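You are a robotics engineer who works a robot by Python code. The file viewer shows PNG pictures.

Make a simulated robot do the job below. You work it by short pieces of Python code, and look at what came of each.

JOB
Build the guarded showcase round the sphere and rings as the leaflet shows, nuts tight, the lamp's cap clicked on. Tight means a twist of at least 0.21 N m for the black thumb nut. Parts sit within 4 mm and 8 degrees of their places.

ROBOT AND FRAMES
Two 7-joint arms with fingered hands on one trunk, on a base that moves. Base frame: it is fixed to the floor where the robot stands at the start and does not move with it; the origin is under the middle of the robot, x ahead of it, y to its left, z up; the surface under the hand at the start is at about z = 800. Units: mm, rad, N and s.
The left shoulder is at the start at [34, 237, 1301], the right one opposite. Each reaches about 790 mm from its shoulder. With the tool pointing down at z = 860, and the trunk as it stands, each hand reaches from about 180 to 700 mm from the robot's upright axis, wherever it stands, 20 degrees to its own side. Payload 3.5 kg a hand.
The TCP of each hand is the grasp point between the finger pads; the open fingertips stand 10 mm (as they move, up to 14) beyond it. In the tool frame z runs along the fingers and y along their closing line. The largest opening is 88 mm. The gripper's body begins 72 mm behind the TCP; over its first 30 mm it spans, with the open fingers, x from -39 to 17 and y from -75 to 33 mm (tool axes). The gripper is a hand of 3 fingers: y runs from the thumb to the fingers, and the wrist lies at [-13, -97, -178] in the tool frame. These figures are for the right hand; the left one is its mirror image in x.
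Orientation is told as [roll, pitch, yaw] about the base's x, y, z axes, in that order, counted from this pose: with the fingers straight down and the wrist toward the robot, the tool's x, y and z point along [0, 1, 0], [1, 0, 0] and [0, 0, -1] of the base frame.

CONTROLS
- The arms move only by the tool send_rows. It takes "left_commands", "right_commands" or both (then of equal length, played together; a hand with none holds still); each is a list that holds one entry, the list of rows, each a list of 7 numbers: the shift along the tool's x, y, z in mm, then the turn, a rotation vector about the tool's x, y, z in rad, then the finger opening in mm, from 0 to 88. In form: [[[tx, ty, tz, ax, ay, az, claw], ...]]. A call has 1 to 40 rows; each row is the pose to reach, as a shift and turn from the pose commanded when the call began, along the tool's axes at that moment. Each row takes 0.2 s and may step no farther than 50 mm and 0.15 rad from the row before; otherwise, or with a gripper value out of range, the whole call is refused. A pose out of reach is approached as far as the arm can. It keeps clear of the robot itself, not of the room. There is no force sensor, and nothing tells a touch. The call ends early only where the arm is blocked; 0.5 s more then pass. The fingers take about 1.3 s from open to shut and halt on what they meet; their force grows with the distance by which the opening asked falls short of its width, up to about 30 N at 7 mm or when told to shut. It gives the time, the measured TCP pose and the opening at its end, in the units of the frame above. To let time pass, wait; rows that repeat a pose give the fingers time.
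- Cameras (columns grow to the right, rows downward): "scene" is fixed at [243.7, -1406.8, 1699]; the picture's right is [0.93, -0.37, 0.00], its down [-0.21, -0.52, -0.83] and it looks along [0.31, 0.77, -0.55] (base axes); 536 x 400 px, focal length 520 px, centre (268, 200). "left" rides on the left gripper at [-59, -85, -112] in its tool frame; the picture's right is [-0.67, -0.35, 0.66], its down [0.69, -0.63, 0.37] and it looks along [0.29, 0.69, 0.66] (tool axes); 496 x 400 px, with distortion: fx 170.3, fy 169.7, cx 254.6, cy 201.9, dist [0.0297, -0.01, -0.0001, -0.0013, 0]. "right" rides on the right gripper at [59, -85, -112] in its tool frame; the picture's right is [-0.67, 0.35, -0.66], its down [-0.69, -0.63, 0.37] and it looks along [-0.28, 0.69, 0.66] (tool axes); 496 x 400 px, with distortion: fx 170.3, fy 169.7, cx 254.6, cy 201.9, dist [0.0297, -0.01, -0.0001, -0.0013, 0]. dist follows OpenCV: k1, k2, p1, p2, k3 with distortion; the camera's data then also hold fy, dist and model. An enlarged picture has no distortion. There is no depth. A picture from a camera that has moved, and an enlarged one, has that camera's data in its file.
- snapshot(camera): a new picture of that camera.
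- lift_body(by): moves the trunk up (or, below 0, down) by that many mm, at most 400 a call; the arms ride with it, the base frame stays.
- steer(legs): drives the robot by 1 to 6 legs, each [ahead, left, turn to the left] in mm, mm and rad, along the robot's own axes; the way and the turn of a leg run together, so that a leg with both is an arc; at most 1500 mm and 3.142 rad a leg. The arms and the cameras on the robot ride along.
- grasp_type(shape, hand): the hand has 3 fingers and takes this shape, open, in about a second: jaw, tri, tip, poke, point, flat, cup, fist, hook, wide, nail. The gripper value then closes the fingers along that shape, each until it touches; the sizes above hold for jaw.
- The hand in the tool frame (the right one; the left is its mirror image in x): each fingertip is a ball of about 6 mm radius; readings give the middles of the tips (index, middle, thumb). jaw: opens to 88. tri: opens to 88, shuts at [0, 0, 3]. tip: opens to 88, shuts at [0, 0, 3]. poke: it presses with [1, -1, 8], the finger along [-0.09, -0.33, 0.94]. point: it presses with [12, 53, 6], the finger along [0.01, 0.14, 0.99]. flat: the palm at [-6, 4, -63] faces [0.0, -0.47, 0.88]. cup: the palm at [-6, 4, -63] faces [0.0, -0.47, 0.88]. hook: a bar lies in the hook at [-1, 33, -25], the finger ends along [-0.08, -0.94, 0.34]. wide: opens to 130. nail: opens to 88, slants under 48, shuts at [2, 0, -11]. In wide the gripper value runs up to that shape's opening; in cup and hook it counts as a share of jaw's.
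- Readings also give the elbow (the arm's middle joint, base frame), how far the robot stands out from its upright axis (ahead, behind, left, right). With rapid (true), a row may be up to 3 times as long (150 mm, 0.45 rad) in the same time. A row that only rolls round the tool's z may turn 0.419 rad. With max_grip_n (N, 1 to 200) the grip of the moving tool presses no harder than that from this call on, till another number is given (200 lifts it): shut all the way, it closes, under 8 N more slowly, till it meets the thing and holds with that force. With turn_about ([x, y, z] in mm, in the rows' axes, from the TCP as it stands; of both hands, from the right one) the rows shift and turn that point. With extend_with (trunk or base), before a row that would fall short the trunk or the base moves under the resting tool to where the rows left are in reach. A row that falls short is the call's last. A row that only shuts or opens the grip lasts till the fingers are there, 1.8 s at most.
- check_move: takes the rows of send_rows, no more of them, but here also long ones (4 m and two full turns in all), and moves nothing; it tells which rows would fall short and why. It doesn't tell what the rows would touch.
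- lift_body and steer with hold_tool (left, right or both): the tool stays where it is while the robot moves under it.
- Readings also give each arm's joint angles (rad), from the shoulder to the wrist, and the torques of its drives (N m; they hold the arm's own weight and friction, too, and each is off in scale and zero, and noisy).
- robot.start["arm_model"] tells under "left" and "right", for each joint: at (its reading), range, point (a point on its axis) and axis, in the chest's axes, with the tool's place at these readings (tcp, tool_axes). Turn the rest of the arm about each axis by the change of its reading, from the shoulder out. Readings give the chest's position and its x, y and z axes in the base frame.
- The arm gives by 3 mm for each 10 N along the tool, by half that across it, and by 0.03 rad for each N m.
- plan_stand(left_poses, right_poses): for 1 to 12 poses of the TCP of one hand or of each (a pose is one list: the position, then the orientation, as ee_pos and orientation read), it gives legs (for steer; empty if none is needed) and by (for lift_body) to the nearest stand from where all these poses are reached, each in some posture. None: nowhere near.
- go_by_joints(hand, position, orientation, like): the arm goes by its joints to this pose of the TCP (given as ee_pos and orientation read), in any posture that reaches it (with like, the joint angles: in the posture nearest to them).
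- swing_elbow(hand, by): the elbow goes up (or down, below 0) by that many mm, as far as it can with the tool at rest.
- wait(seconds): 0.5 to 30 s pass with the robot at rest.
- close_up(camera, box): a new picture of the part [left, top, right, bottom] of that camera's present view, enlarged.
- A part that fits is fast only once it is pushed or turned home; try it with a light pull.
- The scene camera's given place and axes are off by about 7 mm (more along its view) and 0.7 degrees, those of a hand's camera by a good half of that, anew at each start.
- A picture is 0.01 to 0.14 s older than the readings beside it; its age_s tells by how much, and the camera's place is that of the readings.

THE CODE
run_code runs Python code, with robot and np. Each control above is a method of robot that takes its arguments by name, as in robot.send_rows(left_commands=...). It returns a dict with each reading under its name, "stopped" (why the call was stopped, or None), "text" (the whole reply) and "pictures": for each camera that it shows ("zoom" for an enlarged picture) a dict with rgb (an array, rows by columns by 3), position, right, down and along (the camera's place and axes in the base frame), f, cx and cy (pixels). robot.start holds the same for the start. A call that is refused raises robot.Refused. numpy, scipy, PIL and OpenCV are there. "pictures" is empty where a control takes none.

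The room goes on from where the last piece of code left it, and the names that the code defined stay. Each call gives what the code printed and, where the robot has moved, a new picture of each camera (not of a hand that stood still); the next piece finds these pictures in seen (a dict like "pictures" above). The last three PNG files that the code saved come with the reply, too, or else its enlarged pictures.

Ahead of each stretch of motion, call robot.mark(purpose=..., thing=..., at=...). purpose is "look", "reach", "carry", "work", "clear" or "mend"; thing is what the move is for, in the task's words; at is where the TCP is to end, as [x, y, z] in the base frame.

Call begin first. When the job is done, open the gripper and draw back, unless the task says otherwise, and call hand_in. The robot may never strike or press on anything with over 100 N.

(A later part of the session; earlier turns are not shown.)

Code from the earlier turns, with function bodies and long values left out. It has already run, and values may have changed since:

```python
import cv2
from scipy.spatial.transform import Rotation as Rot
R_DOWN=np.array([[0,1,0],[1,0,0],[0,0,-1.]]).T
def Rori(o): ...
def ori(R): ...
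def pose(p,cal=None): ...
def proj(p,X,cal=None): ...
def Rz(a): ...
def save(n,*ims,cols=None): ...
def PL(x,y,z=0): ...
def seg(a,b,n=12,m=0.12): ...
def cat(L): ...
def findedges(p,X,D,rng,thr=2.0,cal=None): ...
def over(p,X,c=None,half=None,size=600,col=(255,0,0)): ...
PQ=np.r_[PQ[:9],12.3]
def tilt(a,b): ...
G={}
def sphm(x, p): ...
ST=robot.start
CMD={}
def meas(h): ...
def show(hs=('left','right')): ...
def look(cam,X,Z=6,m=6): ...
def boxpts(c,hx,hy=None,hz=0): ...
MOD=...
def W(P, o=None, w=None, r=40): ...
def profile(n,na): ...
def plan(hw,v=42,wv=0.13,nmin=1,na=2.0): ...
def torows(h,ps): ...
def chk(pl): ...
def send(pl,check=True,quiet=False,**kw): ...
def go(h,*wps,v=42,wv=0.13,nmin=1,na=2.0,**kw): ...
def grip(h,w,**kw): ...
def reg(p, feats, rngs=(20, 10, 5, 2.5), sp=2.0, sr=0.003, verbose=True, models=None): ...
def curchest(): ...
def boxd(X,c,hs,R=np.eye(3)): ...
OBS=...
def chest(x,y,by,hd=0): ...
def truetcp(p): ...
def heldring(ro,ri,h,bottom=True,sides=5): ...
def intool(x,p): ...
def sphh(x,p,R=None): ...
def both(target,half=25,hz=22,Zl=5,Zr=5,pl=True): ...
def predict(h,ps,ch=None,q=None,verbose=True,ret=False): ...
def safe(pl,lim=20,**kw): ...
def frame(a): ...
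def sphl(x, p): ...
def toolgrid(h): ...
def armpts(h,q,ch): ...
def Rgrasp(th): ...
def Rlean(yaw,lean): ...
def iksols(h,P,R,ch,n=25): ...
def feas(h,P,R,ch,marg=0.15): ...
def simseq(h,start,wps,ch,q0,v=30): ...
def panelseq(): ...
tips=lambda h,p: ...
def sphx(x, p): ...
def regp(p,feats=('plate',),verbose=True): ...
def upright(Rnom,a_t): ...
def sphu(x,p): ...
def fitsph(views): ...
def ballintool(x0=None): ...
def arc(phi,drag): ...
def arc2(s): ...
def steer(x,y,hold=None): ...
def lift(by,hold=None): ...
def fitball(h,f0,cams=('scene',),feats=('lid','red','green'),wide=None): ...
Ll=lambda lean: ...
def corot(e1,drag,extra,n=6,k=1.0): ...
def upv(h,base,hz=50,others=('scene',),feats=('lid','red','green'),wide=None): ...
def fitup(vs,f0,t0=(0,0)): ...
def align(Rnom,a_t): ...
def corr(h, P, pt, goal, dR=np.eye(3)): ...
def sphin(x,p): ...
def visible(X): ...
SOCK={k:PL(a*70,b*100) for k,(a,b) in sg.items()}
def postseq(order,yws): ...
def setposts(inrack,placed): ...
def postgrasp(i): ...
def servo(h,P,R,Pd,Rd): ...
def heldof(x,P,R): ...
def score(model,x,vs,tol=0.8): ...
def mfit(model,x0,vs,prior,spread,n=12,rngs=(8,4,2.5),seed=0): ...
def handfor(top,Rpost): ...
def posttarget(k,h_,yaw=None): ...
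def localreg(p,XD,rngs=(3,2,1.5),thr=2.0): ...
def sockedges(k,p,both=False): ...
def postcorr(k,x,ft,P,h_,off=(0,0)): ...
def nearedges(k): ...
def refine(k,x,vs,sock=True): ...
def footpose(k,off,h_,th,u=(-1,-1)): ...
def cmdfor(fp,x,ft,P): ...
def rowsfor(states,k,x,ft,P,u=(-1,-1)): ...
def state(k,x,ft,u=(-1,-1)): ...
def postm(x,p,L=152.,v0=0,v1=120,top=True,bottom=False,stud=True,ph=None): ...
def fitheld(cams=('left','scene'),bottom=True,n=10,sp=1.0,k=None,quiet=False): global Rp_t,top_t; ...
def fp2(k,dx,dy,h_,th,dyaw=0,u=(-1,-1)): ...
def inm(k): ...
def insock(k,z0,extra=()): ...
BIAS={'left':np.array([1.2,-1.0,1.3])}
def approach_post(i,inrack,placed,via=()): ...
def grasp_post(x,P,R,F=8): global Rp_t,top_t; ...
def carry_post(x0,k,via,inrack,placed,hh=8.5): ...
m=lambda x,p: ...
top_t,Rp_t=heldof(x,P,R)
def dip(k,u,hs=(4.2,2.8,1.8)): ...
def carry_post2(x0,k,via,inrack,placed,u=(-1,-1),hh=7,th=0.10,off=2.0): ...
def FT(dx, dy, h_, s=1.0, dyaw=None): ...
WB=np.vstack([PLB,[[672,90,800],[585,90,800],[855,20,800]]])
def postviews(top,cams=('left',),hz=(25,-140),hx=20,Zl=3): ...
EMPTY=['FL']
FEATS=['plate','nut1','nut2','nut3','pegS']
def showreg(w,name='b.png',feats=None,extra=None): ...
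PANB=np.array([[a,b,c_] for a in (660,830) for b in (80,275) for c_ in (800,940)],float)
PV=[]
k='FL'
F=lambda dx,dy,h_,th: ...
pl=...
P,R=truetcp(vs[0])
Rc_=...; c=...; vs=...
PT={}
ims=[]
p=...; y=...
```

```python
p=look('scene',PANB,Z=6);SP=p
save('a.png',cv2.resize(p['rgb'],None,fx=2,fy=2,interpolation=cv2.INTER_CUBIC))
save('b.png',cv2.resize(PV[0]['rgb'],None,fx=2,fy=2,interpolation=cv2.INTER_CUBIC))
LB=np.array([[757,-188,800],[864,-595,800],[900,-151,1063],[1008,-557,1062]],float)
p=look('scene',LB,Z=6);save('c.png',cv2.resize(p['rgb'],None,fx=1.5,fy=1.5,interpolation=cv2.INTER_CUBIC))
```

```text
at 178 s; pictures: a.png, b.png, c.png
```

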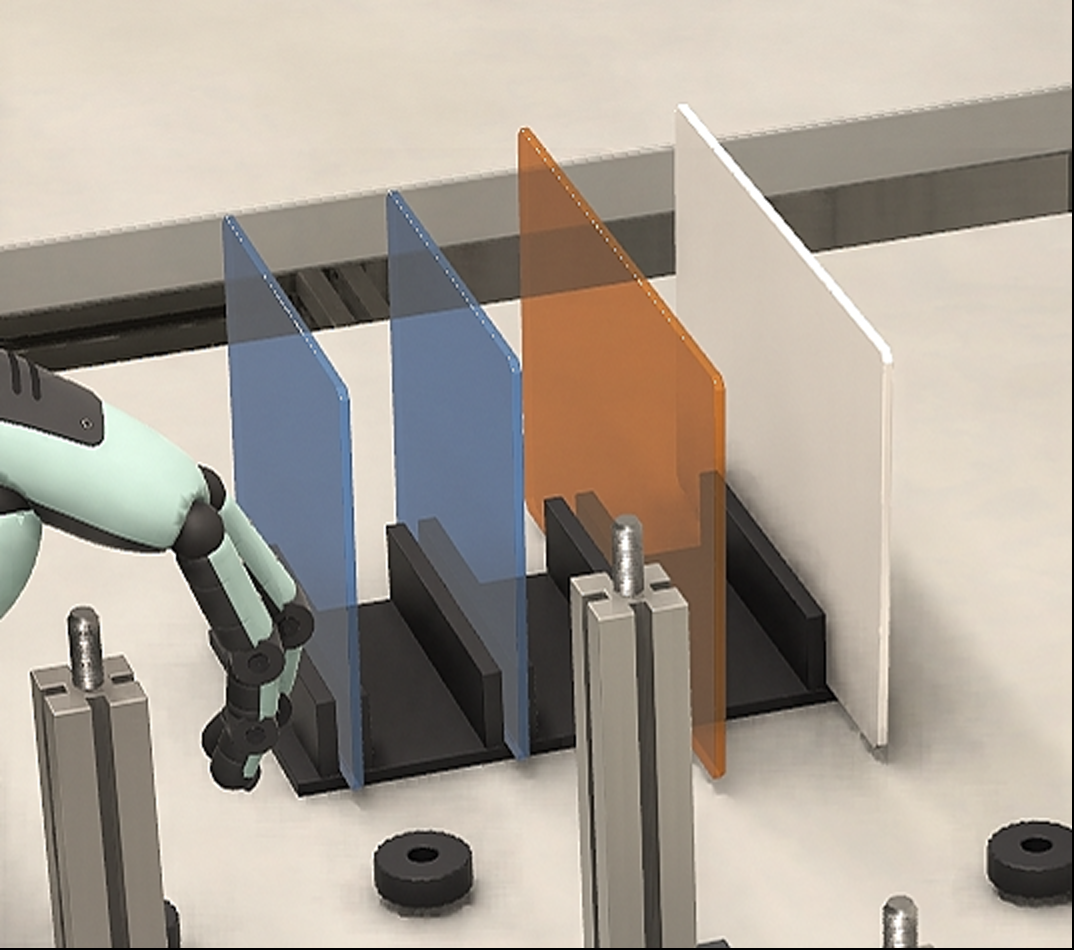

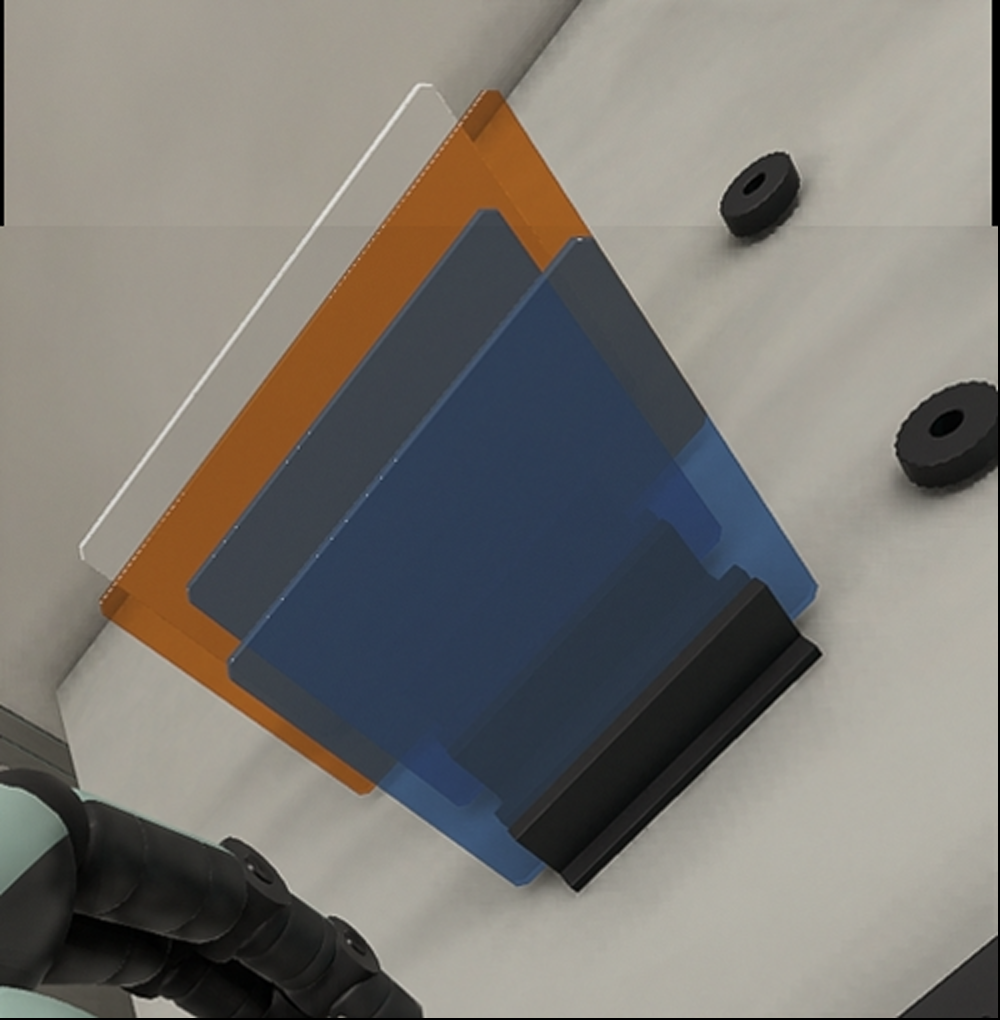

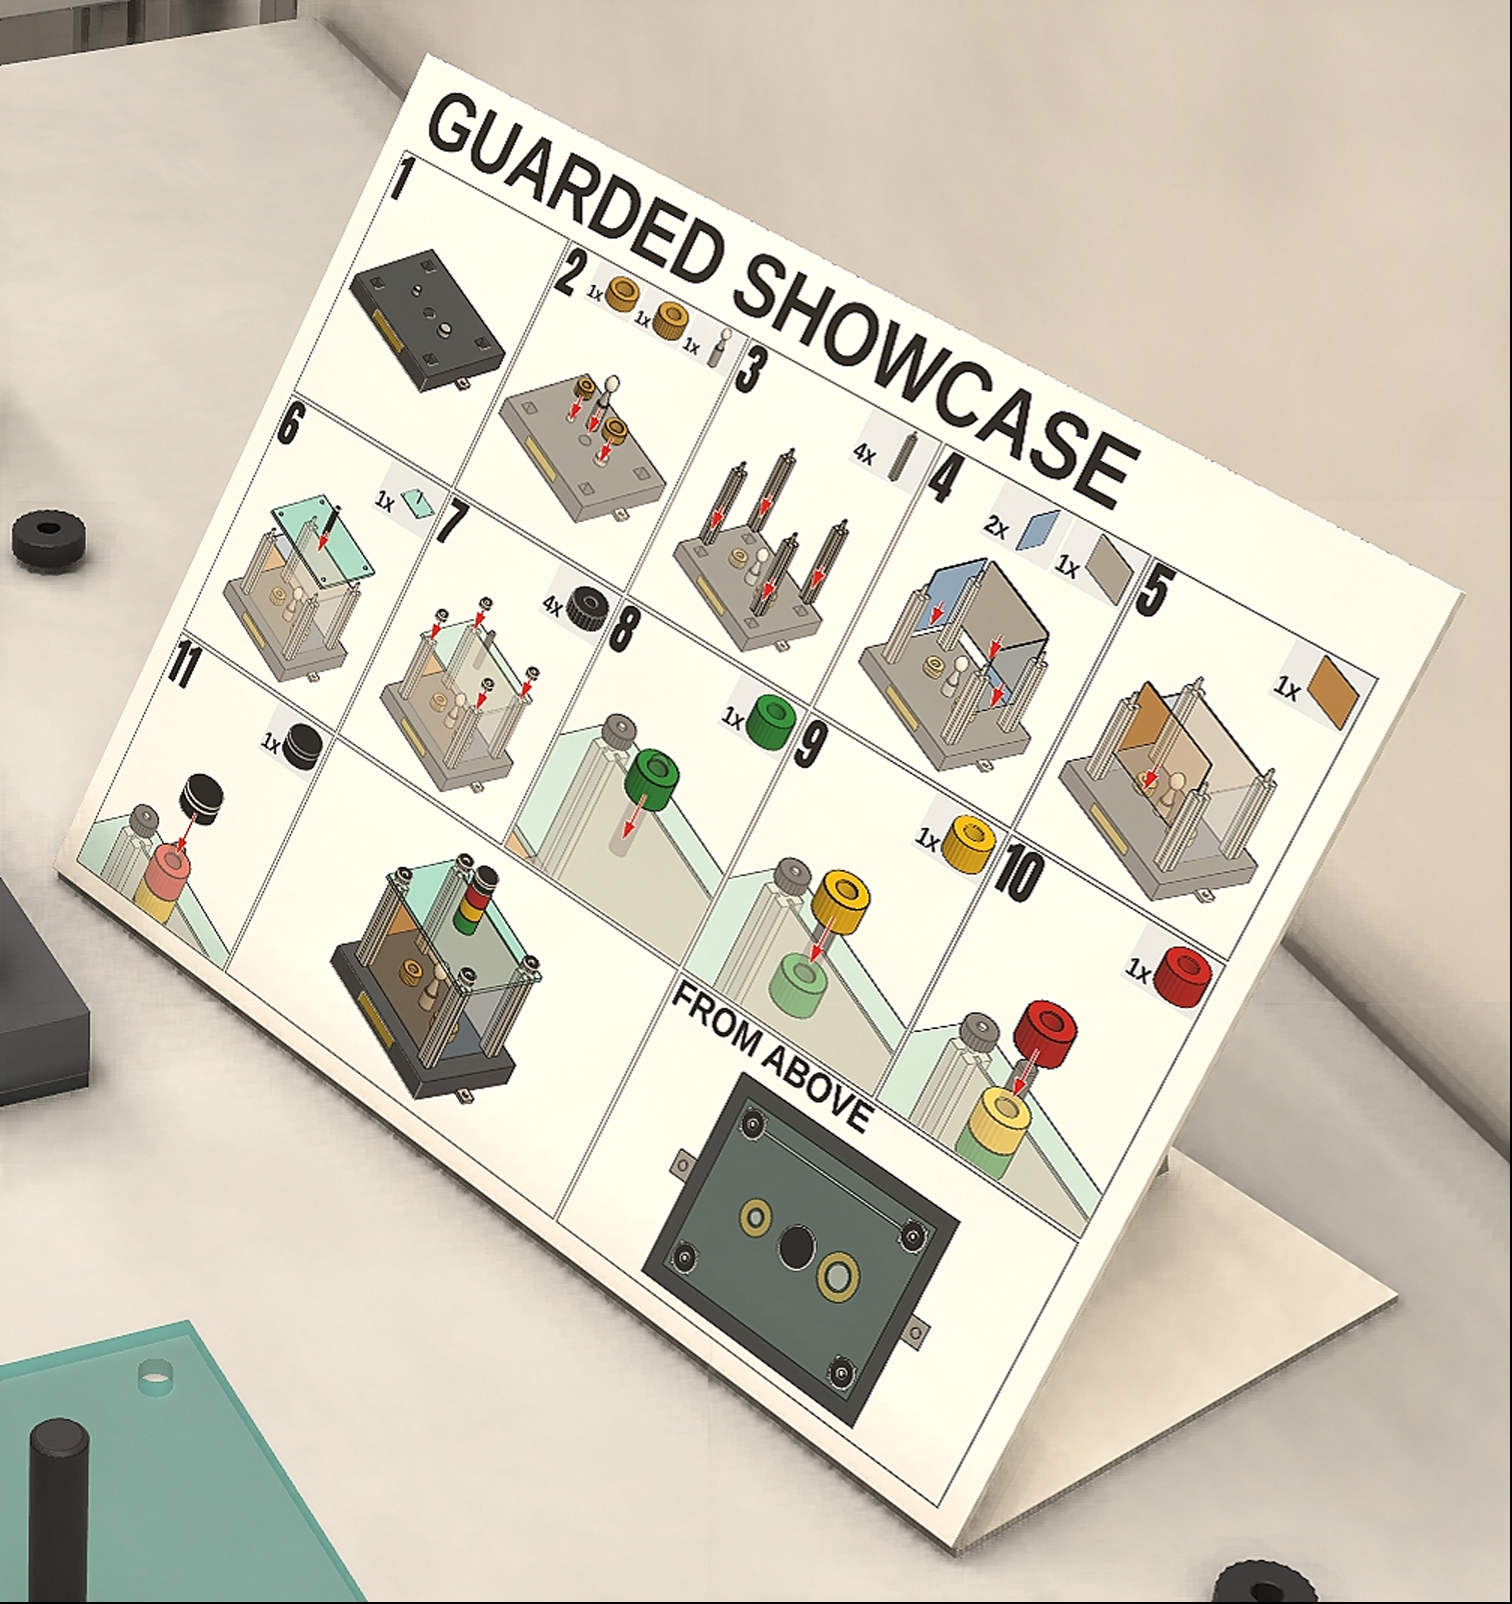

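```python
def panm(x,p,hw,H,t=3.,n=(24,20,24),inner=False,mg=7,vmax=None,sides=(1,1,1,1)):
    c=np.array(x[:3]);R=tilt(x[4],x[5])@Rz(x[3]);o,_=pose(p);v=R.T@(o-c);s=1 if v[0]>0 else -1;L=[]
    vb=H if vmax is None else vmax
    E=[((0,-hw+mg,0),(0,hw-mg,0),v[2]>0,n[0]),((0,hw,-mg),(0,hw,-vb+mg),v[1]>hw,n[1]),((0,-hw,-mg),(0,-hw,-vb+mg),v[1]<-hw,n[1]),((0,-hw+mg,-H),(0,hw-mg,-H),v[2]<-H,n[2])]
    for (a,b,vis,m),on in zip(E,sides):
        if not on: continue
        d=np.array([(-s if vis else s)*t/2,0,0]);L.append(seg(c+R@(a+d),c+R@(b+d),m,0.0))
        if inner:
            X,D=seg(c+R@(a-d),c+R@(b-d),m,0.0)
            if not vis: X=X*0+o+np.array([0,0,1e4])
            L.append((X,D))
    return cat(L)
PAN={'blue1':[672.5,179.5,933,62],'blue2':[722.5,178.5,933,62],'orange':[772.5,177.6,933,92],'white':[822.5,176.6,933,92]}
ims=[];PF={}
for nm,(a,b,c_,hw) in PAN.items():
    m=lambda x,p:panm(x,p,x[6],x[7],x[8])
    y=mfit(m,[a,b,c_,-0.019,0,0,hw,126,3],[SP,PV[0]],[3,3,3,.02,.002,.03,2,3,0.01],np.array([1,1,1,.005,0,.005,.5,1,0]),n=10,rngs=(6,3,2));PF[nm]=y
for p in (SP,PV[0]):
    X=np.vstack([visible(panm(y,p,y[6],y[7],y[8])[0]) for y in PF.values()]);ims.append(over(p,X,size=950))
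save('a.png',*ims)
```

```text
fit [672.9845 180.4832 933.1834  -0.0213  -0.001    0.02    62.8467 115.9285   2.9999] inl [(76, 88), (62, 88)] in1px 0.93 med 0.06
scores [126, 118, 117, 114, 114, 113, 112, 112, 112, 110]
fit [722.902  179.4714 933.3509  -0.0214  -0.0013   0.0194  62.8632 117.0715   2.999 ] inl [(82, 88), (64, 88)] in1px 0.99 med 0.07
scores [146, 146, 145, 145, 145, 145, 145, 144, 144, 130]
fit [772.8606 178.3484 933.3737  -0.0201  -0.0005   0.0186  92.7997 128.2773   2.9989] inl [(70, 88), (69, 88)] in1px 0.97 med 0.09
scores [139, 137, 136, 136, 135, 135, 134, 134, 132, 132]
fit [822.7632 177.4763 933.4892  -0.0202   0.       0.0187  92.7165 114.8919   2.9988] inl [(67, 88), (43, 88)] in1px 0.97 med 0.13
scores [107, 106, 103, 100, 98, 97, 95, 86, 75, 63]
at 178 s; pictures: a.png
```

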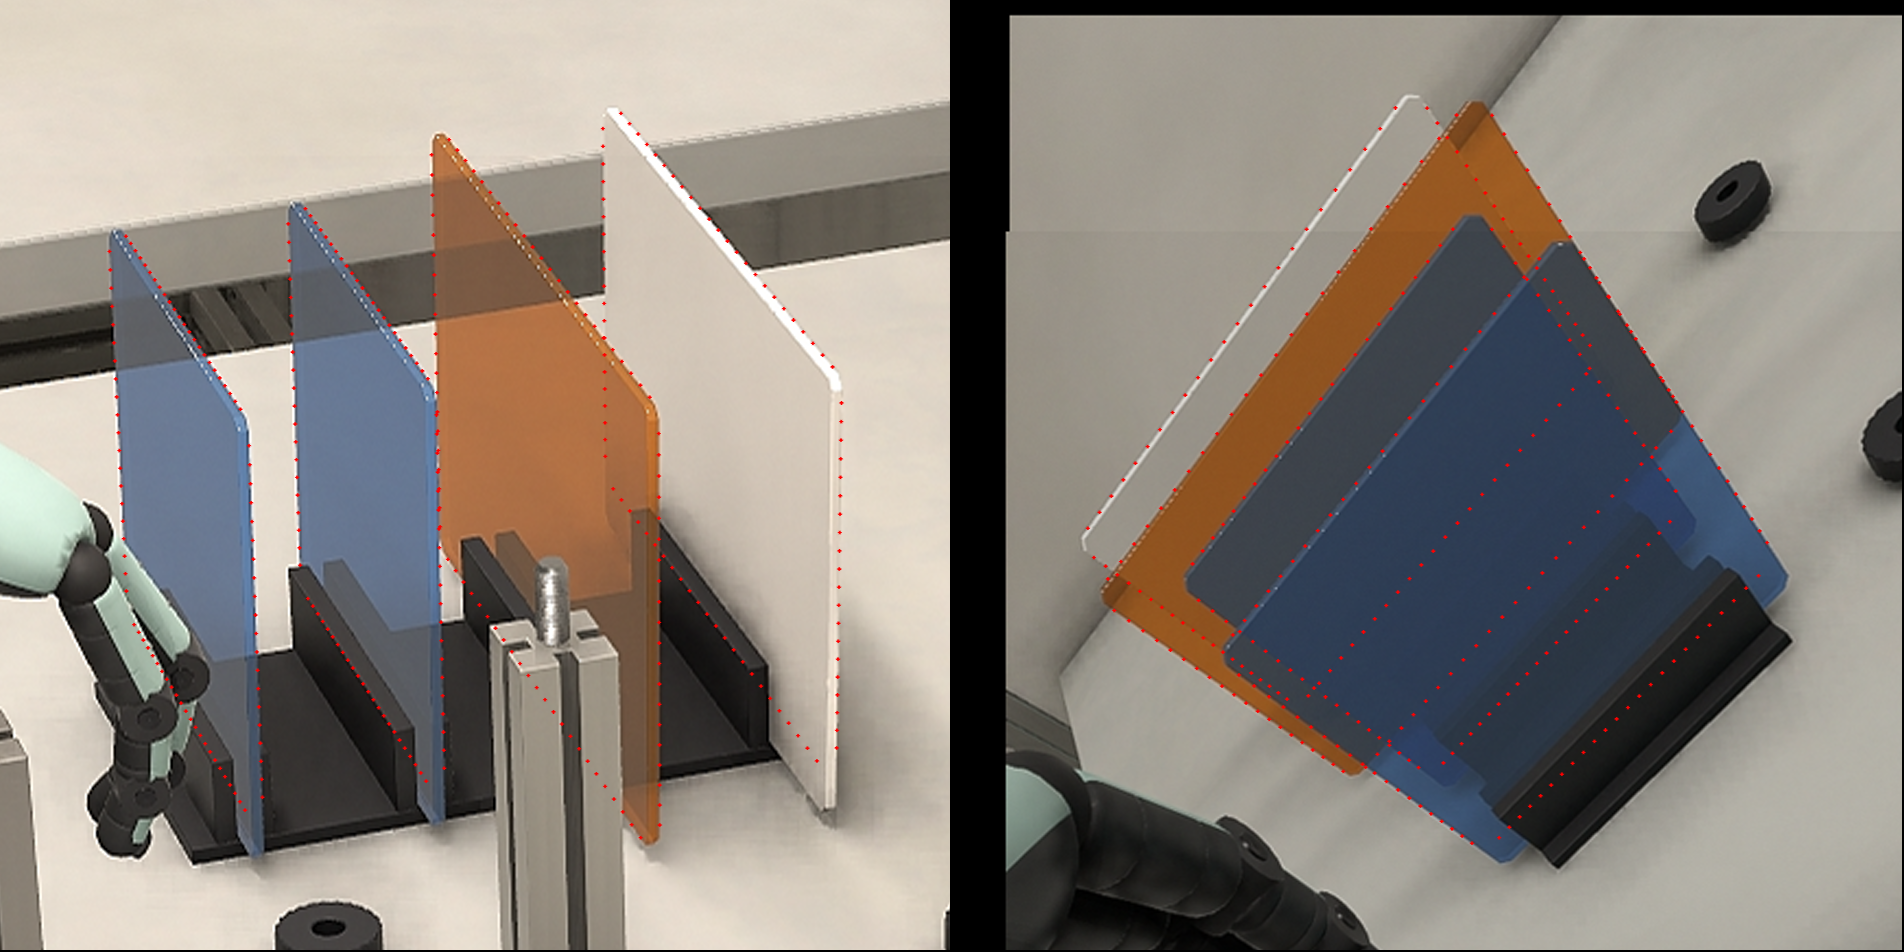

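```python
PH_=128.6
HW={'blue1':62.85,'blue2':62.85,'orange':92.8,'white':92.8}
SLOT={'L':(PL(0,100),PQ[3]-np.pi/2,('FL','BL')),'R':(PL(0,-100),PQ[3]-np.pi/2,('FR','BR')),'B':(PL(70,0),PQ[3],('BR','BL')),'F':(PL(-70,0),PQ[3],('FR','FL'))}
setposts([],['FL','BL','BR','FR'])
print({k_:(v[0],v[1]) for k_,v in OBS.items()})
GD=30
def panseq(nm,sl):
    a=PF[nm][:3];b,yw,_=SLOT[sl];zc=979.7+8+PH_-GD
    return [W([a[0],a[1],990],-0.02,26,20),W([a[0],a[1],933.3-GD],-0.02,26,0),W([a[0],a[1],1020],-0.02,0,40),W([b[0],b[1]+40,zc],yw,0,30),W([b[0],b[1],zc-20],yw,0,0),W([b[0],b[1],830+PH_-GD],yw,0,0),W([b[0],b[1],1003],yw,26,15)]
for st in [(144.7,-165.9,0),(185,-150,0),(200,-150,0)]:
    print('STAND',st);q=ST['left_joint angles'];s0=(np.array([555,-69,1003.]),Rori([0,0,-0.1]))
    for nm,sl in (('blue1','R'),('blue2','L'),('white','B'),('orange','F')):
        wp=panseq(nm,sl);q=simseq('left',s0,wp,chest(*st),q);s0=(wp[-1][0],wp[-1][1])
```

```text
{'table': ([790, -170, 787], [345, 600, 13]), 'plate': ([616.7, -168.6, 815], [105, 135, 15]), 'leaflet': (array([ 881.9 , -372.65,  931.8 ]), [211, 151, 3]), 'panelsB': ([696, 180, 867], [28, 63, 67]), 'panelsO': ([797, 178, 867], [28, 93, 67]), 'pole': ([610, -545.6, 845], [8, 8, 41]), 'postFL': ([np.float64(550.3148761687067), np.float64(-67.52223933855227), 889], [12, 12, 89]), 'postBL': ([np.float64(690.2865778461525), np.float64(-70.33697369904526), 889], [12, 12, 89]), 'postBR': ([np.float64(686.2655287597339), np.float64(-270.2965475239677), 889], [12, 12, 89]), 'postFR': ([np.float64(546.2938270822882), np.float64(-267.4818131634747), 889], [12, 12, 89])}
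STAND (144.7, -165.9, 0)
left end elbow [ 467.32   61.94 1212.2 ] q [ 1.27  0.28 -1.2   1.12  1.95 -1.12 -0.37] bad [] column 152 
   near: {'panelsB': (26, 12, 'palm'), 'postBR': (32, 36, 'palm'), 'postFR': (50, 36, 'palm')}
   min joint margins [1.59 0.58 1.32 0.36 0.81 1.17 1.05]
left end elbow [ 426.86  222.48 1217.81] q [ 1.09  0.8  -1.13  1.47  2.13 -1.2  -0.58] bad [] column 183 
   near: {'panelsB': (28, 18, 'palm'), 'panelsO': (51, 18, 'palm'), 'postFL': (49, 39, 'palm'), 'postBL': (32, 39, 'palm')}
   min joint margins [1.7  0.72 1.3  0.9  0.58 1.55 2.07]
left end elbow [ 481.49   86.61 1289.45] q [ 1.52  0.44 -1.66  1.4   1.25 -1.24  1.9 ] bad [14, 15] column 188 
   near: {'panelsB': (59, 15, 'W'), 'panelsO': (29, 15, 'palm'), 'postBL': (58, 36, 'palm')}
   min joint margins [1.33 0.75 0.86 0.23 0.74 1.54 1.1 ]
left end elbow [ 481.06   98.8  1316.47] q [ 1.6   0.5  -1.77  1.97  1.24 -1.56  2.49] bad [] column 137 
   near: {'panelsB': (44, 14, 'palm'), 'panelsO': (32, 14, 'palm'), 'postFL': (58, 37, 'palm')}
   min joint margins [1.22 0.82 0.72 0.37 1.29 1.28 0.51]
STAND (185, -150, 0)
left end elbow [ 507.64   85.51 1211.81] q [ 1.27  0.3  -1.25  1.3   1.83 -1.05 -0.2 ] bad [] column 153 
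   near: {'panelsB': (26, 12, 'palm'), 'postBR': (32, 36, 'palm'), 'postFR': (50, 36, 'palm')}
   min joint margins [1.59 0.62 1.29 0.25 0.91 0.99 0.89]
left end elbow [ 459.94  251.91 1222.22] q [ 1.08  0.85 -1.18  1.66  2.03 -1.1  -0.45] bad [] column 184 
   near: {'panelsB': (28, 18, 'palm'), 'panelsO': (51, 18, 'palm'), 'postFL': (49, 39, 'palm'), 'postBL': (32, 39, 'palm')}
   min joint margins [1.71 0.74 1.27 0.7  0.66 1.66 1.87]
left end elbow [ 515.09  113.86 1245.09] q [ 1.36  0.43 -1.45  1.55  1.18 -1.53  1.99] bad [] column 182 
   near: {'panelsO': (33, 15, 'palm'), 'postBL': (58, 36, 'palm')}
   min joint margins [1.5  0.76 1.05 0.78 0.85 1.24 1.  ]
left end elbow [ 518.15  114.4  1262.94] q [ 1.43  0.45 -1.61  2.04  1.29 -1.88  2.59] bad [] column 102 
   near: {'panelsB': (44, 14, 'palm'), 'panelsO': (32, 14, 'palm'), 'postFL': (58, 37, 'palm')}
   min joint margins [1.39 0.79 0.86 0.27 1.37 0.95 0.4 ]
STAND (200, -150, 0)
left end elbow [ 522.91   92.16 1212.77] q [ 1.27  0.32 -1.28  1.38  1.79 -1.03 -0.13] bad [] column 144 
   near: {'panelsB': (26, 12, 'palm'), 'postBR': (32, 36, 'palm'), 'postFR': (50, 36, 'palm')}
   min joint margins [1.59 0.65 1.26 0.2  0.94 0.94 0.84]
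left end elbow [ 470.64  259.35 1225.  ] q [ 1.08  0.88 -1.2   1.74  2.   -1.06 -0.42] bad [] column 186 
   near: {'panelsB': (28, 18, 'palm'), 'panelsO': (51, 18, 'palm'), 'postFL': (49, 39, 'palm'), 'postBL': (32, 39, 'palm')}
   min joint margins [1.71 0.76 1.25 0.63 0.68 1.69 1.82]
left end elbow [ 528.41  118.56 1239.47] q [ 1.34  0.44 -1.43  1.61  1.17 -1.59  2.04] bad [] column 180 
   near: {'panelsO': (33, 15, 'palm'), 'postBL': (58, 36, 'palm')}
   min joint margins [1.52 0.77 1.06 0.72 0.88 1.18 0.95]
left end elbow [ 532.5   112.1  1257.35] q [ 1.41  0.44 -1.61  2.08  1.31 -1.94  2.65] bad [] column 89 
   near: {'panelsB': (44, 14, 'palm'), 'panelsO': (32, 14, 'palm'), 'postFL': (58, 37, 'palm')}
   min joint margins [1.4  0.78 0.86 0.23 1.34 0.88 0.34]
at 178 s; pictures: none, as the robot has not moved
```

```python
HM=np.array([(-20,190),(60,225),(145,172),(197,164),(245,190),(268,213),(292,255),(292,290),(245,300),(195,282),(170,262),(108,325),(102,420),(-20,420)],float)
from matplotlib.path import Path as MPath
def masked(XD,p):
    X,D=XD
    if p['cam']=='scene': return X,D
    o,Rc=pose(p);Y=(X-o)@Rc;z=np.maximum(Y[:,2],1e-3);xy=Y[:,:2]/z[:,None];r2=np.minimum((xy**2).sum(1),3.5);xy=xy*(1+0.0297*r2-0.01*r2*r2)[:,None]
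    if p['cam']=='right': xy[:,0]*=-1
    uv=xy*170+[254.6,201.9];hid=MPath(HM).contains_points(uv)|(Y[:,2]<10)
    X=X.copy();X[hid]=o+np.array([0,0,1e4]);return X,D
print('ok')
```

```text
Traceback (most recent call last):
  File "code133", line 2, in <module>
    from matplotlib.path import Path as MPath
ModuleNotFoundError: No module named 'matplotlib'
at 178 s; pictures: none, as the robot has not moved
```

```python
HMASK=np.zeros((520,640),np.uint8);cv2.fillPoly(HMASK,[np.int32(HM+60)],1)
def masked(XD,p):
    X,D=XD
    if p['cam']=='scene': return X,D
    o,Rc=pose(p);Y=(X-o)@Rc;z=np.maximum(Y[:,2],1e-3);xy=Y[:,:2]/z[:,None];r2=np.minimum((xy**2).sum(1),3.5);xy=xy*(1+0.0297*r2-0.01*r2*r2)[:,None]
    if p['cam']=='right': xy[:,0]*=-1
    uv=xy*170+[254.6,201.9];iu=np.clip(uv[:,0]+60,0,639).astype(int);iv=np.clip(uv[:,1]+60,0,519).astype(int)
    hid=(HMASK[iv,iu]>0)|(Y[:,2]<10)
    X=X.copy();X[hid]=o+np.array([0,0,1e4]);return X,D
POSTX={kk:np.array([*SOCK[kk][:2],959.7,PQ[3],0,0]) for kk in SOCK}
def featm(f):
    if f in POSTX: return lambda p: masked(postm(POSTX[f],p,v1=122),p)
    return lambda p: masked(MOD[f][0](G[f],p),p)
def regp(p,feats=None,verbose=True,sp=2.,sr=0.003):
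    feats=feats or FEATS;ms=[featm(f) if isinstance(f,str) else f for f in feats];best=None;sc=p['f']/681.
    for rngs in ((4,2.5,2),(9*sc+2,5,2.5),(18*sc+2,9*sc+2,5,2.5)):
        p['dp']=np.zeros(6);reg(p,None,rngs=rngs,verbose=False,models=ms,sp=sp,sr=sr);n=0
        for m in ms:
            X,D=m(p);o,nn,ok=findedges(p,X,D,2.5);n+=(ok&(np.abs(((proj(p,X)-o)*nn).sum(1))<0.7)).sum()
        if best is None or n>best[0]: best=(n,p['dp'].copy())
    p['dp']=best[1]
    if verbose: print('regp',p['cam'],p['dp']*[1,1,1,1e3,1e3,1e3],'inliers',best[0])
def showreg(w,name='b.png',feats=None,extra=None):
    X=np.vstack([(featm(f) if isinstance(f,str) else f)(w)[0] for f in (feats or FEATS)]+([extra] if extra is not None else []));X=visible(X);o,Rc=pose(w);X=X[(X-o)@Rc[:,2]>10];uv=proj(w,X);im=w['rgb'].copy()
    for a,b in uv:
        if 0<a<im.shape[1] and 0<b<im.shape[0]: cv2.circle(im,(int(a*16),int(b*16)),22,(255,0,0),-1,cv2.LINE_AA,4)
    if max(im.shape[:2])>1500: s=1500/max(im.shape[:2]);im=cv2.resize(im,None,fx=s,fy=s,interpolation=cv2.INTER_AREA)
    save(name,im)
FEATS=['plate','nut1','nut2','nut3','FL','BL','BR','FR']
WB=np.vstack([WB,[[*SOCK[kk][:2],982] for kk in SOCK]])
w=look('left',WB,Z=3);regp(w);showreg(w)
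c,Rc_,_=CMD['left']
robot.mark(purpose='reach',thing='first blue panel',at=[673.,180.,903.])
go('left',W([c[0],c[1],1003],None,48),v=36,na=1.3)
steer(185,-150,hold='right')
show()
```

```text
regp left [-0.16 -1.03 -0.32 -0.36  1.59  0.3 ] inliers 361
3 rows
t 178.9 stopped None base [144.7, -165.9, 0.001] chest [119.9, -169.1, 1287.6]
left [552.4, -71.0, 1005.1] [0.019, 0.012, -0.117] w 48.1 | meas-cmd [ 0.76 -1.57  2.1 ] [-0.23 -2.61 -1.73] 
   elbow [413.1, 233.0, 1200.0] q [1.026, 0.834, -1.237, 2.166, 1.105, -1.758, 1.967] 
   tau [13.66, 3.84, 7.17, 1.61, -0.32, 0.12, 0.07] tips [[-5.5, 30.4, 2.7], [8.9, 30.2, 3.8], [0.5, -30.0, 2.9]]
t 180.9 stopped None base [180.6, -151.2, 0.002] chest [160.9, -153.1, 1288.7]
left [593.9, -55.8, 1004.4] [0.019, 0.012, -0.117] w 48.1 | meas-cmd [ 6.46 -1.48  1.4 ] [-0.23 -2.61 -2.73] 
   elbow [452.4, 245.7, 1200.6] q [1.026, 0.833, -1.237, 2.164, 1.103, -1.756, 1.965] 
   tau [14.41, 3.99, 7.49, 1.72, -0.28, 0.01, 0.18] tips [[-5.5, 30.4, 2.7], [10.3, 30.7, 4.2], [0.5, -30.0, 2.9]]
right [441.7, -572.7, 904.8] [0.003, 0.001, 0.451] w 42.6 | meas-cmd [ 0.7 -2.6  0.8] [2.27 2.21 1.  ] 
   elbow [188.6, -696.4, 1303.5] q [-0.391, 1.679, -0.497, 2.054, 0.764, -0.113, 0.538] 
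   tau [2.4, 10.45, 3.79, 1.27, -0.07, 0.22, 0.01] tips [[4.7, 27.5, 2.8], [-8.8, 26.9, 2.7], [0.4, -28.7, 3.3]]
at 181 s; pictures: scene, left, b.png
```

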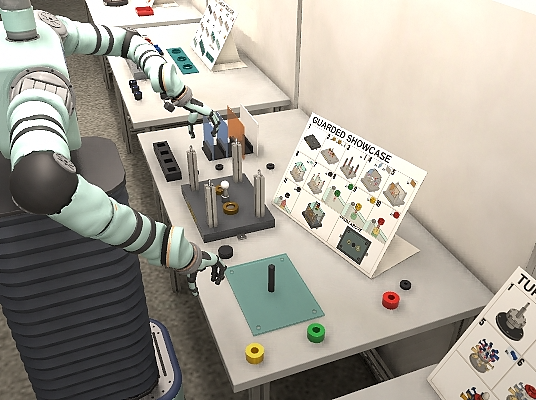

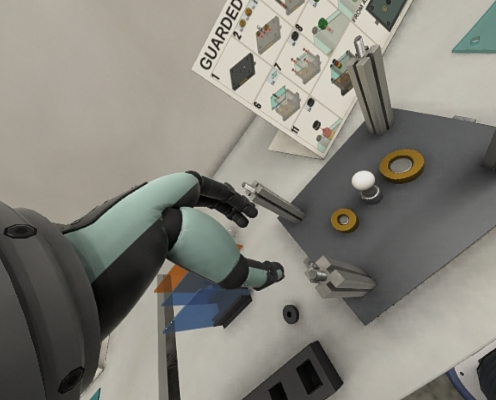

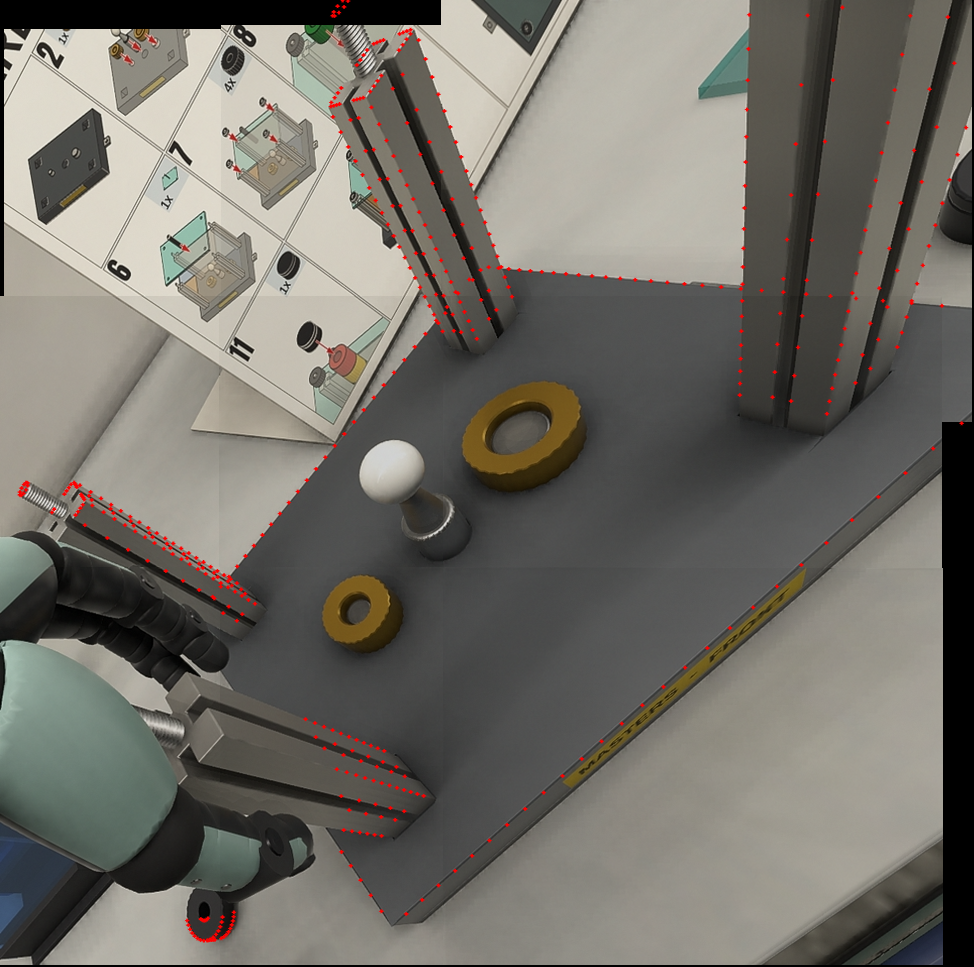

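```python
CMD['left'][0]=meas('left')[0]-np.array([1.,-1,1.5])
w=look('left',WB,Z=3);regp(w)
ims=[]
for kk in ('FL','BL','BR'):
    bb=np.vstack([boxpts(SOCK[kk],22),boxpts(SOCK[kk]+[0,0,135],22)])
    p=look('scene',bb);z=look('left',bb,Z=4);z['dp']=w['dp']
    y=mfit(lambda x,p:masked(postm(x,p,v1=122),p),POSTX[kk],[p,z],[2,2,2,.02,.02,.02],np.array([.3,.3,.3,.005,.002,.002]),n=3,rngs=(5,3,2))
    print(kk,y[:3]-np.r_[SOCK[kk][:2],0],y[3]-PQ[3],y[4:]*1e3)
    ims.append(over(z,visible(postm(y,z,v1=122)[0]),size=600))
save('a.png',*ims);showreg(w)
```

```text
regp left [-0.15  0.85 -0.49 -0.46 -0.55 -0.65] inliers 486
fit [550.3459 -67.5318 959.6778  -0.0155  -0.0008   0.0011] inl [(131, 202), (114, 202)] in1px 0.93 med 0.18
scores [236, 234, 232]
FL [  0.03  -0.01 959.68] 0.0046051313335217624 [-0.81  1.12]
fit [690.4896 -70.3174 959.7002  -0.0223   0.0004  -0.    ] inl [(135, 202), (117, 202)] in1px 0.96 med 0.13
scores [234, 234, 232]
BL [  0.2    0.02 959.7 ] -0.0021580050677987433 [ 0.36 -0.03]
fit [ 686.2856 -270.2796  959.7411   -0.0276    0.0001    0.0001] inl [(127, 202), (124, 202)] in1px 0.95 med 0.21
scores [240, 239, 238]
BR [  0.02   0.02 959.74] -0.007517473391367241 [0.11 0.07]
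at 181 s; pictures: a.png, b.png
```

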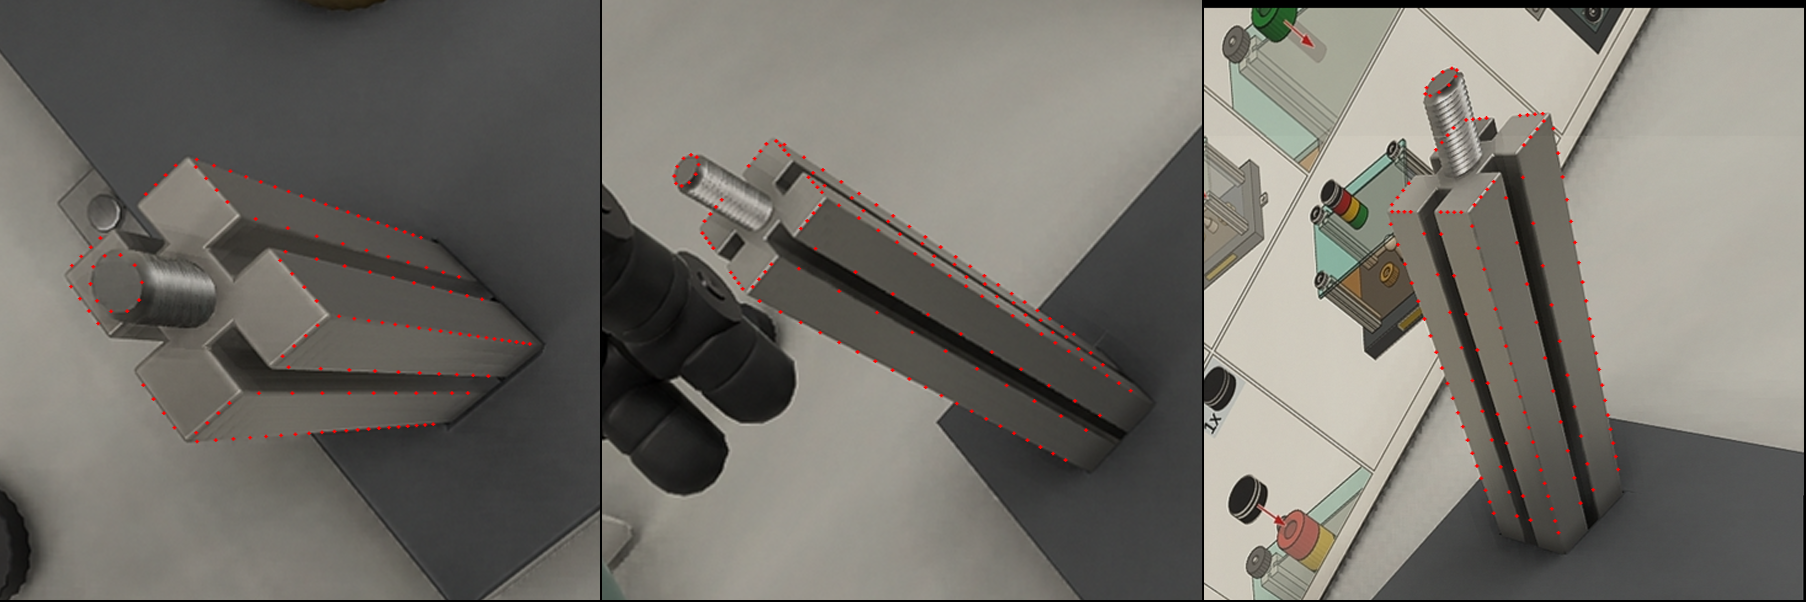

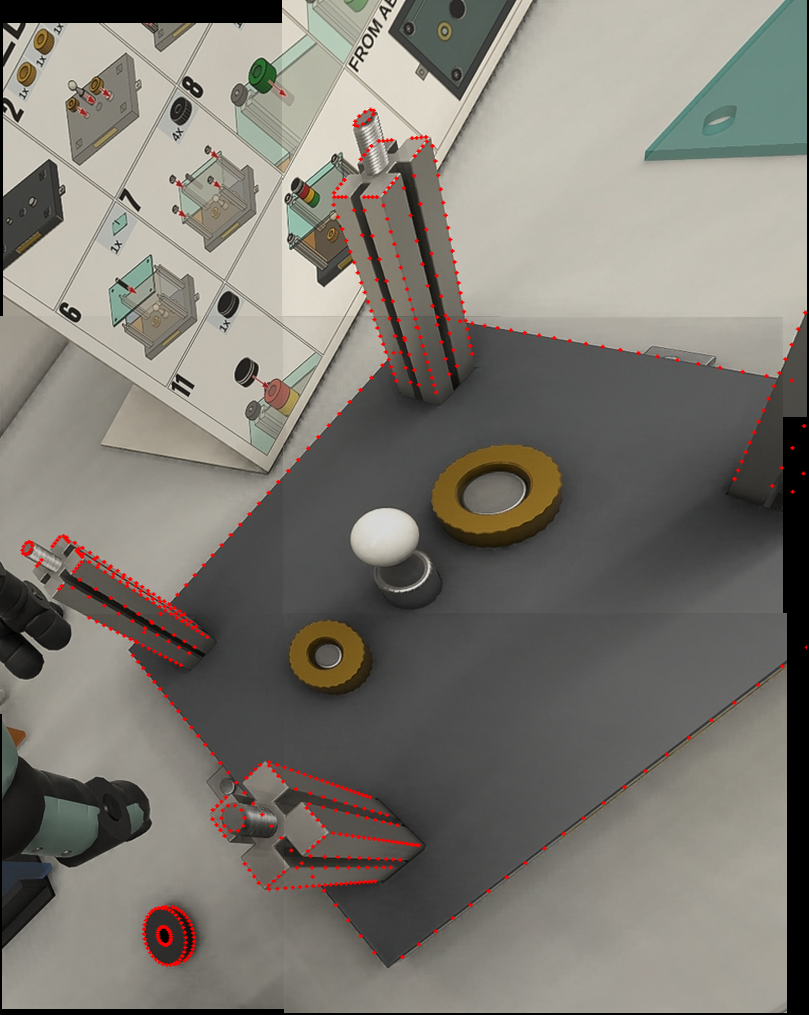

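```python
INRACK=['blue1','blue2','orange','white']
def setpanels(excl=()):
    for k_ in ('panelsB','panelsO','blue1','blue2','orange','white'): OBS.pop(k_,None)
    for nm in INRACK:
        if nm not in excl: OBS[nm]=([PF[nm][0],PF[nm][1],867],[3,HW[nm],67],np.eye(3))
pan_t=np.array([1.0,-1.0,-GD])   # panel top centre in tool
def panviews(nm,x,hand='left',Zh=3,low=True,scene=True):
    R_=tilt(x[4],x[5])@Rz(x[3]);bb=np.array([x[:3]+R_@[0,a*(HW[nm]+8),b] for a in(-1,1) for b in(8,-PH_-8)])
    w=look(hand,np.vstack([WB,bb]),Z=Zh);regp(w)
    return [w,look('scene',bb,Z=6)] if scene else [w]
def fitpan(nm,x0,vs,vmax=None,n=6,sp=1.,prior=(3,3,3,.04,.04,.04),rngs=(8,4,2.5)):
    m=lambda x,p:masked(panm(x,p,HW[nm],PH_,vmax=vmax,sides=(1,1,1,vmax is None)),p)
    x=mfit(m,x0,vs,list(prior),sp*np.array([1,1,1,.01,.01,.01]),n=n,rngs=rngs)
    save('a.png',*[over(p,visible(m(x,p)[0]),c=x[:3]-[0,0,64],half=min(p['f']*(HW[nm]+45)/np.linalg.norm(x[:3]-[0,0,64]-p['position']),420),size=800) for p in vs]);return x
def approach_pan(nm,via=(),w0=48):
    setpanels([nm]);a=PF[nm];Rg=Rori([0,0,a[3]]);gp=a[:3]-Rg@pan_t+[-0.6,0,0]
    robot.mark(purpose='reach',thing=nm.rstrip('12')+' panel',at=[float(v) for v in gp])
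    g=gp-BIAS['left']
    pl=plan({'left':[*via,W([g[0],g[1],975],Rg,26,25),W(g+[0,0,1],Rg,26)]},v=40,na=2.5)
    safe(pl)
    vs=panviews(nm,a[:6]);x=fitpan(nm,a[:6],vs,vmax=95,n=3,prior=(1,1,1,.01,.005,.01));P,R=truetcp(vs[0]);print('tcp',P,ori(R),'top in tool',R.T@(x[:3]-P));return x,P,R,vs
x,P,R,vs=approach_pan('blue1',via=[W([625,40,1003],None,34,60)])
```

```text
left end elbow [ 360.3   336.09 1208.81] q [ 0.73  1.18 -1.17  1.68  0.85 -0.81  1.27] bad [] column 184 
   near: {'blue2': (47, 9, 'palm')}
10 rows
t 184.1 stopped None base [180.5, -151.2, 0.002] chest [159.9, -152.8, 1289.8]
left [673.8, 178.9, 904.9] [-0.006, -0.004, -0.024] w 27.1 | meas-cmd [ 1.64 -1.56  2.02] [-6.09 -3.86 -2.66] 
   elbow [359.5, 336.7, 1208.4] q [0.719, 1.18, -1.15, 1.684, 0.852, -0.819, 1.258] 
   tau [12.61, 7.44, 7.47, 1.18, -0.17, 0.39, 0.16] tips [[-5.9, 18.2, 2.3], [9.3, 19.7, 2.8], [-0.1, -18.2, 2.0]]
regp left [ 0.16  1.22  0.63  0.9   3.08 -1.28] inliers 159
fit [672.6941 180.2708 934.2519  -0.0206   0.0002   0.0157] inl [(25, 64), (51, 64)] in1px 0.99 med 0.20
scores [79, 79, 78]
tcp [673.68 180.12 905.32] [-0.01 -0.   -0.03] top in tool [ -0.02  -0.97 -28.94]
at 184 s; pictures: scene, left, a.png
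```

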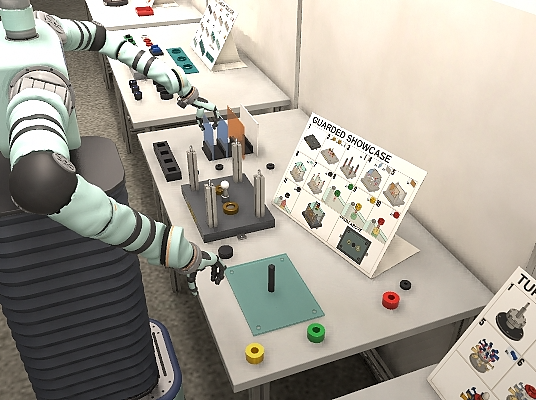

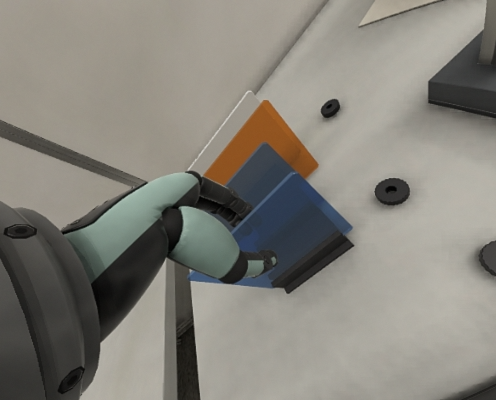

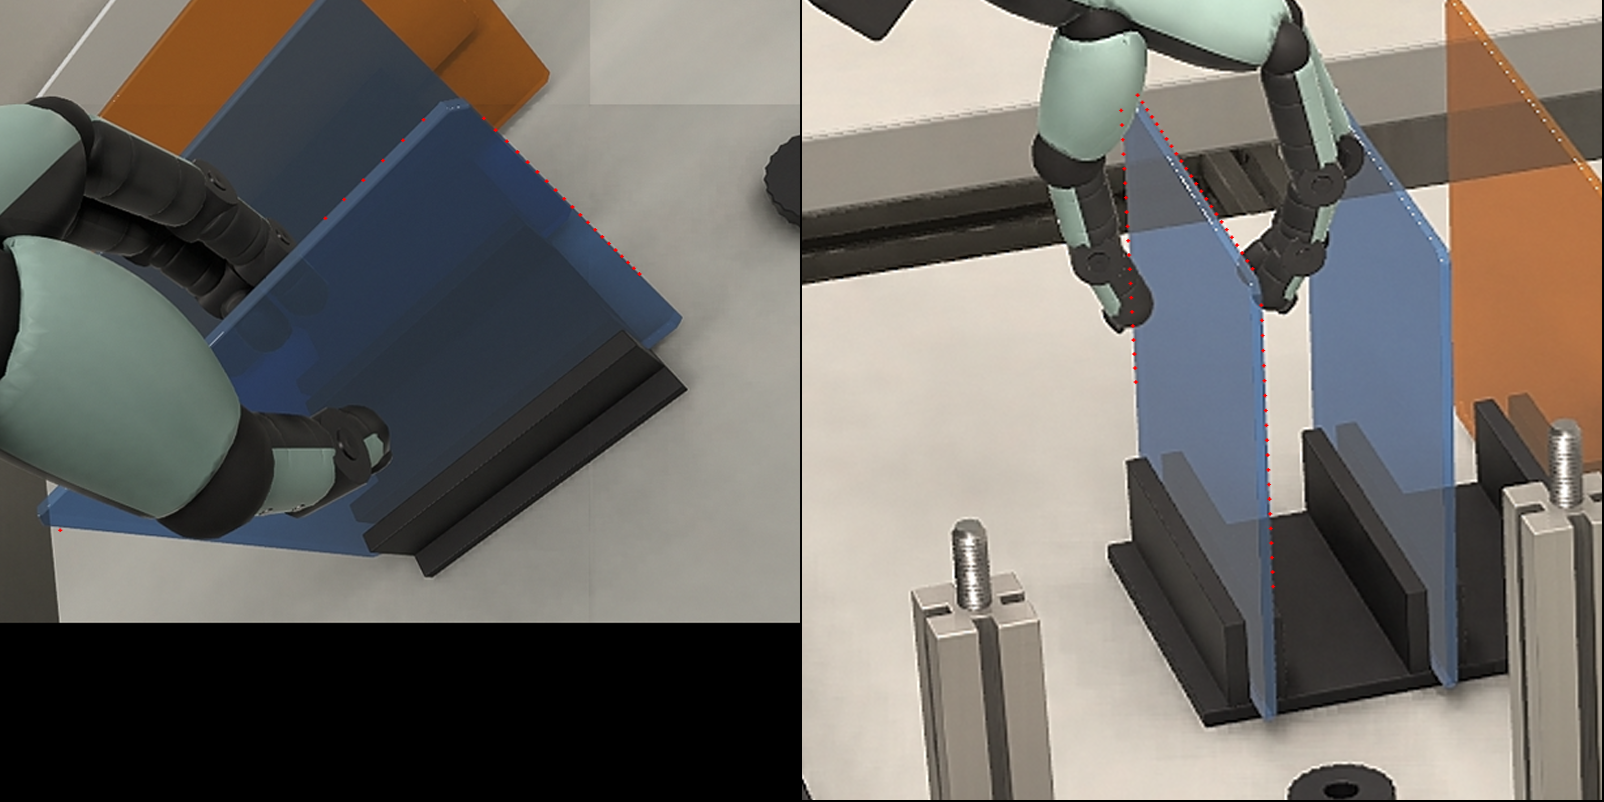

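```python
HM2=np.array([(-20,190),(60,225),(145,172),(197,164),(240,190),(266,222),(278,255),(272,272),(236,284),(200,272),(170,256),(104,322),(98,420),(-20,420)],float)
HMASKS={'open':HMASK,'shut':np.zeros((520,640),np.uint8)};cv2.fillPoly(HMASKS['shut'],[np.int32(HM2+60)],1)
def setmask(k_):
    global HMASK;HMASK=HMASKS[k_]
def heldpan(nm,vmax=None,n=6,sp=1.,x0=None,quiet=False):
    global top_t,Rp_t
    P,R=meas('left');Rp=R@Rp_t;x0=np.array([*(P+R@top_t),*rp2x(Rp)])
    vs=panviews(nm,x0);P,R=truetcp(vs[0]);Rp=R@Rp_t;x0=np.array([*(P+R@top_t),*rp2x(Rp)])
    x=fitpan(nm,x0,vs,vmax,n,sp);top_t,Rp_t=heldof(x,P,R)
    print('top in tool',top_t,'rel rot(tool)',Rot.from_matrix(Rp_t@R_DOWN).as_rotvec()*1e3,'tcp',P,'w',ST.get('left_gripper_width',None))
    return x,P,R,vs
def rp2x(Rp):
    a=Rp[:,2];v=np.cross([0,0,1.],a);s=np.linalg.norm(v);v=v/max(s,1e-9)*np.arcsin(s);Rr=tilt(v[0],v[1]).T@Rp
    return np.arctan2(Rr[1,0],Rr[0,0]),v[0],v[1]
c,Rc_,_=CMD['left']
send({'left':[(c+[0,-0.5,-1],Rc_,0)]},max_grip_n=10)
setmask('shut');nm='blue1';P,R=meas('left');top_t,Rp_t=heldof(PF[nm],P,R)
x,P,R,vs=heldpan(nm,vmax=95)
```

```text
1 rows
t 184.8 stopped None base [180.5, -151.2, 0.002] chest [159.8, -152.8, 1289.8]
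left [673.6, 179.1, 904.3] [-0.006, -0.004, -0.024] w 16.0 | meas-cmd [ 1.44 -0.86  2.42] [-6.09 -3.86 -2.66] 
   elbow [359.5, 336.7, 1208.4] q [0.717, 1.176, -1.15, 1.684, 0.85, -0.819, 1.262] 
   tau [12.39, 7.37, 6.97, 1.1, -0.23, 0.3, 0.12] tips [[-5.3, 12.9, 2.4], [9.3, 12.6, 2.9], [-1.5, -14.2, 2.1]]
regp left [ 0.93  0.81 -0.48 -1.89  2.95 -2.33] inliers 156
fit [674.0042 180.2947 933.8335  -0.0227   0.0005   0.0297] inl [(45, 64), (51, 64)] in1px 0.96 med 0.13
scores [94, 94, 92, 91, 91, 74]
top in tool [  0.55  -0.31 -30.38] rel rot(tool) [30.77  7.76 -3.76] tcp [674.32 179.49 903.46] w None
at 185 s; pictures: scene, left, a.png
```

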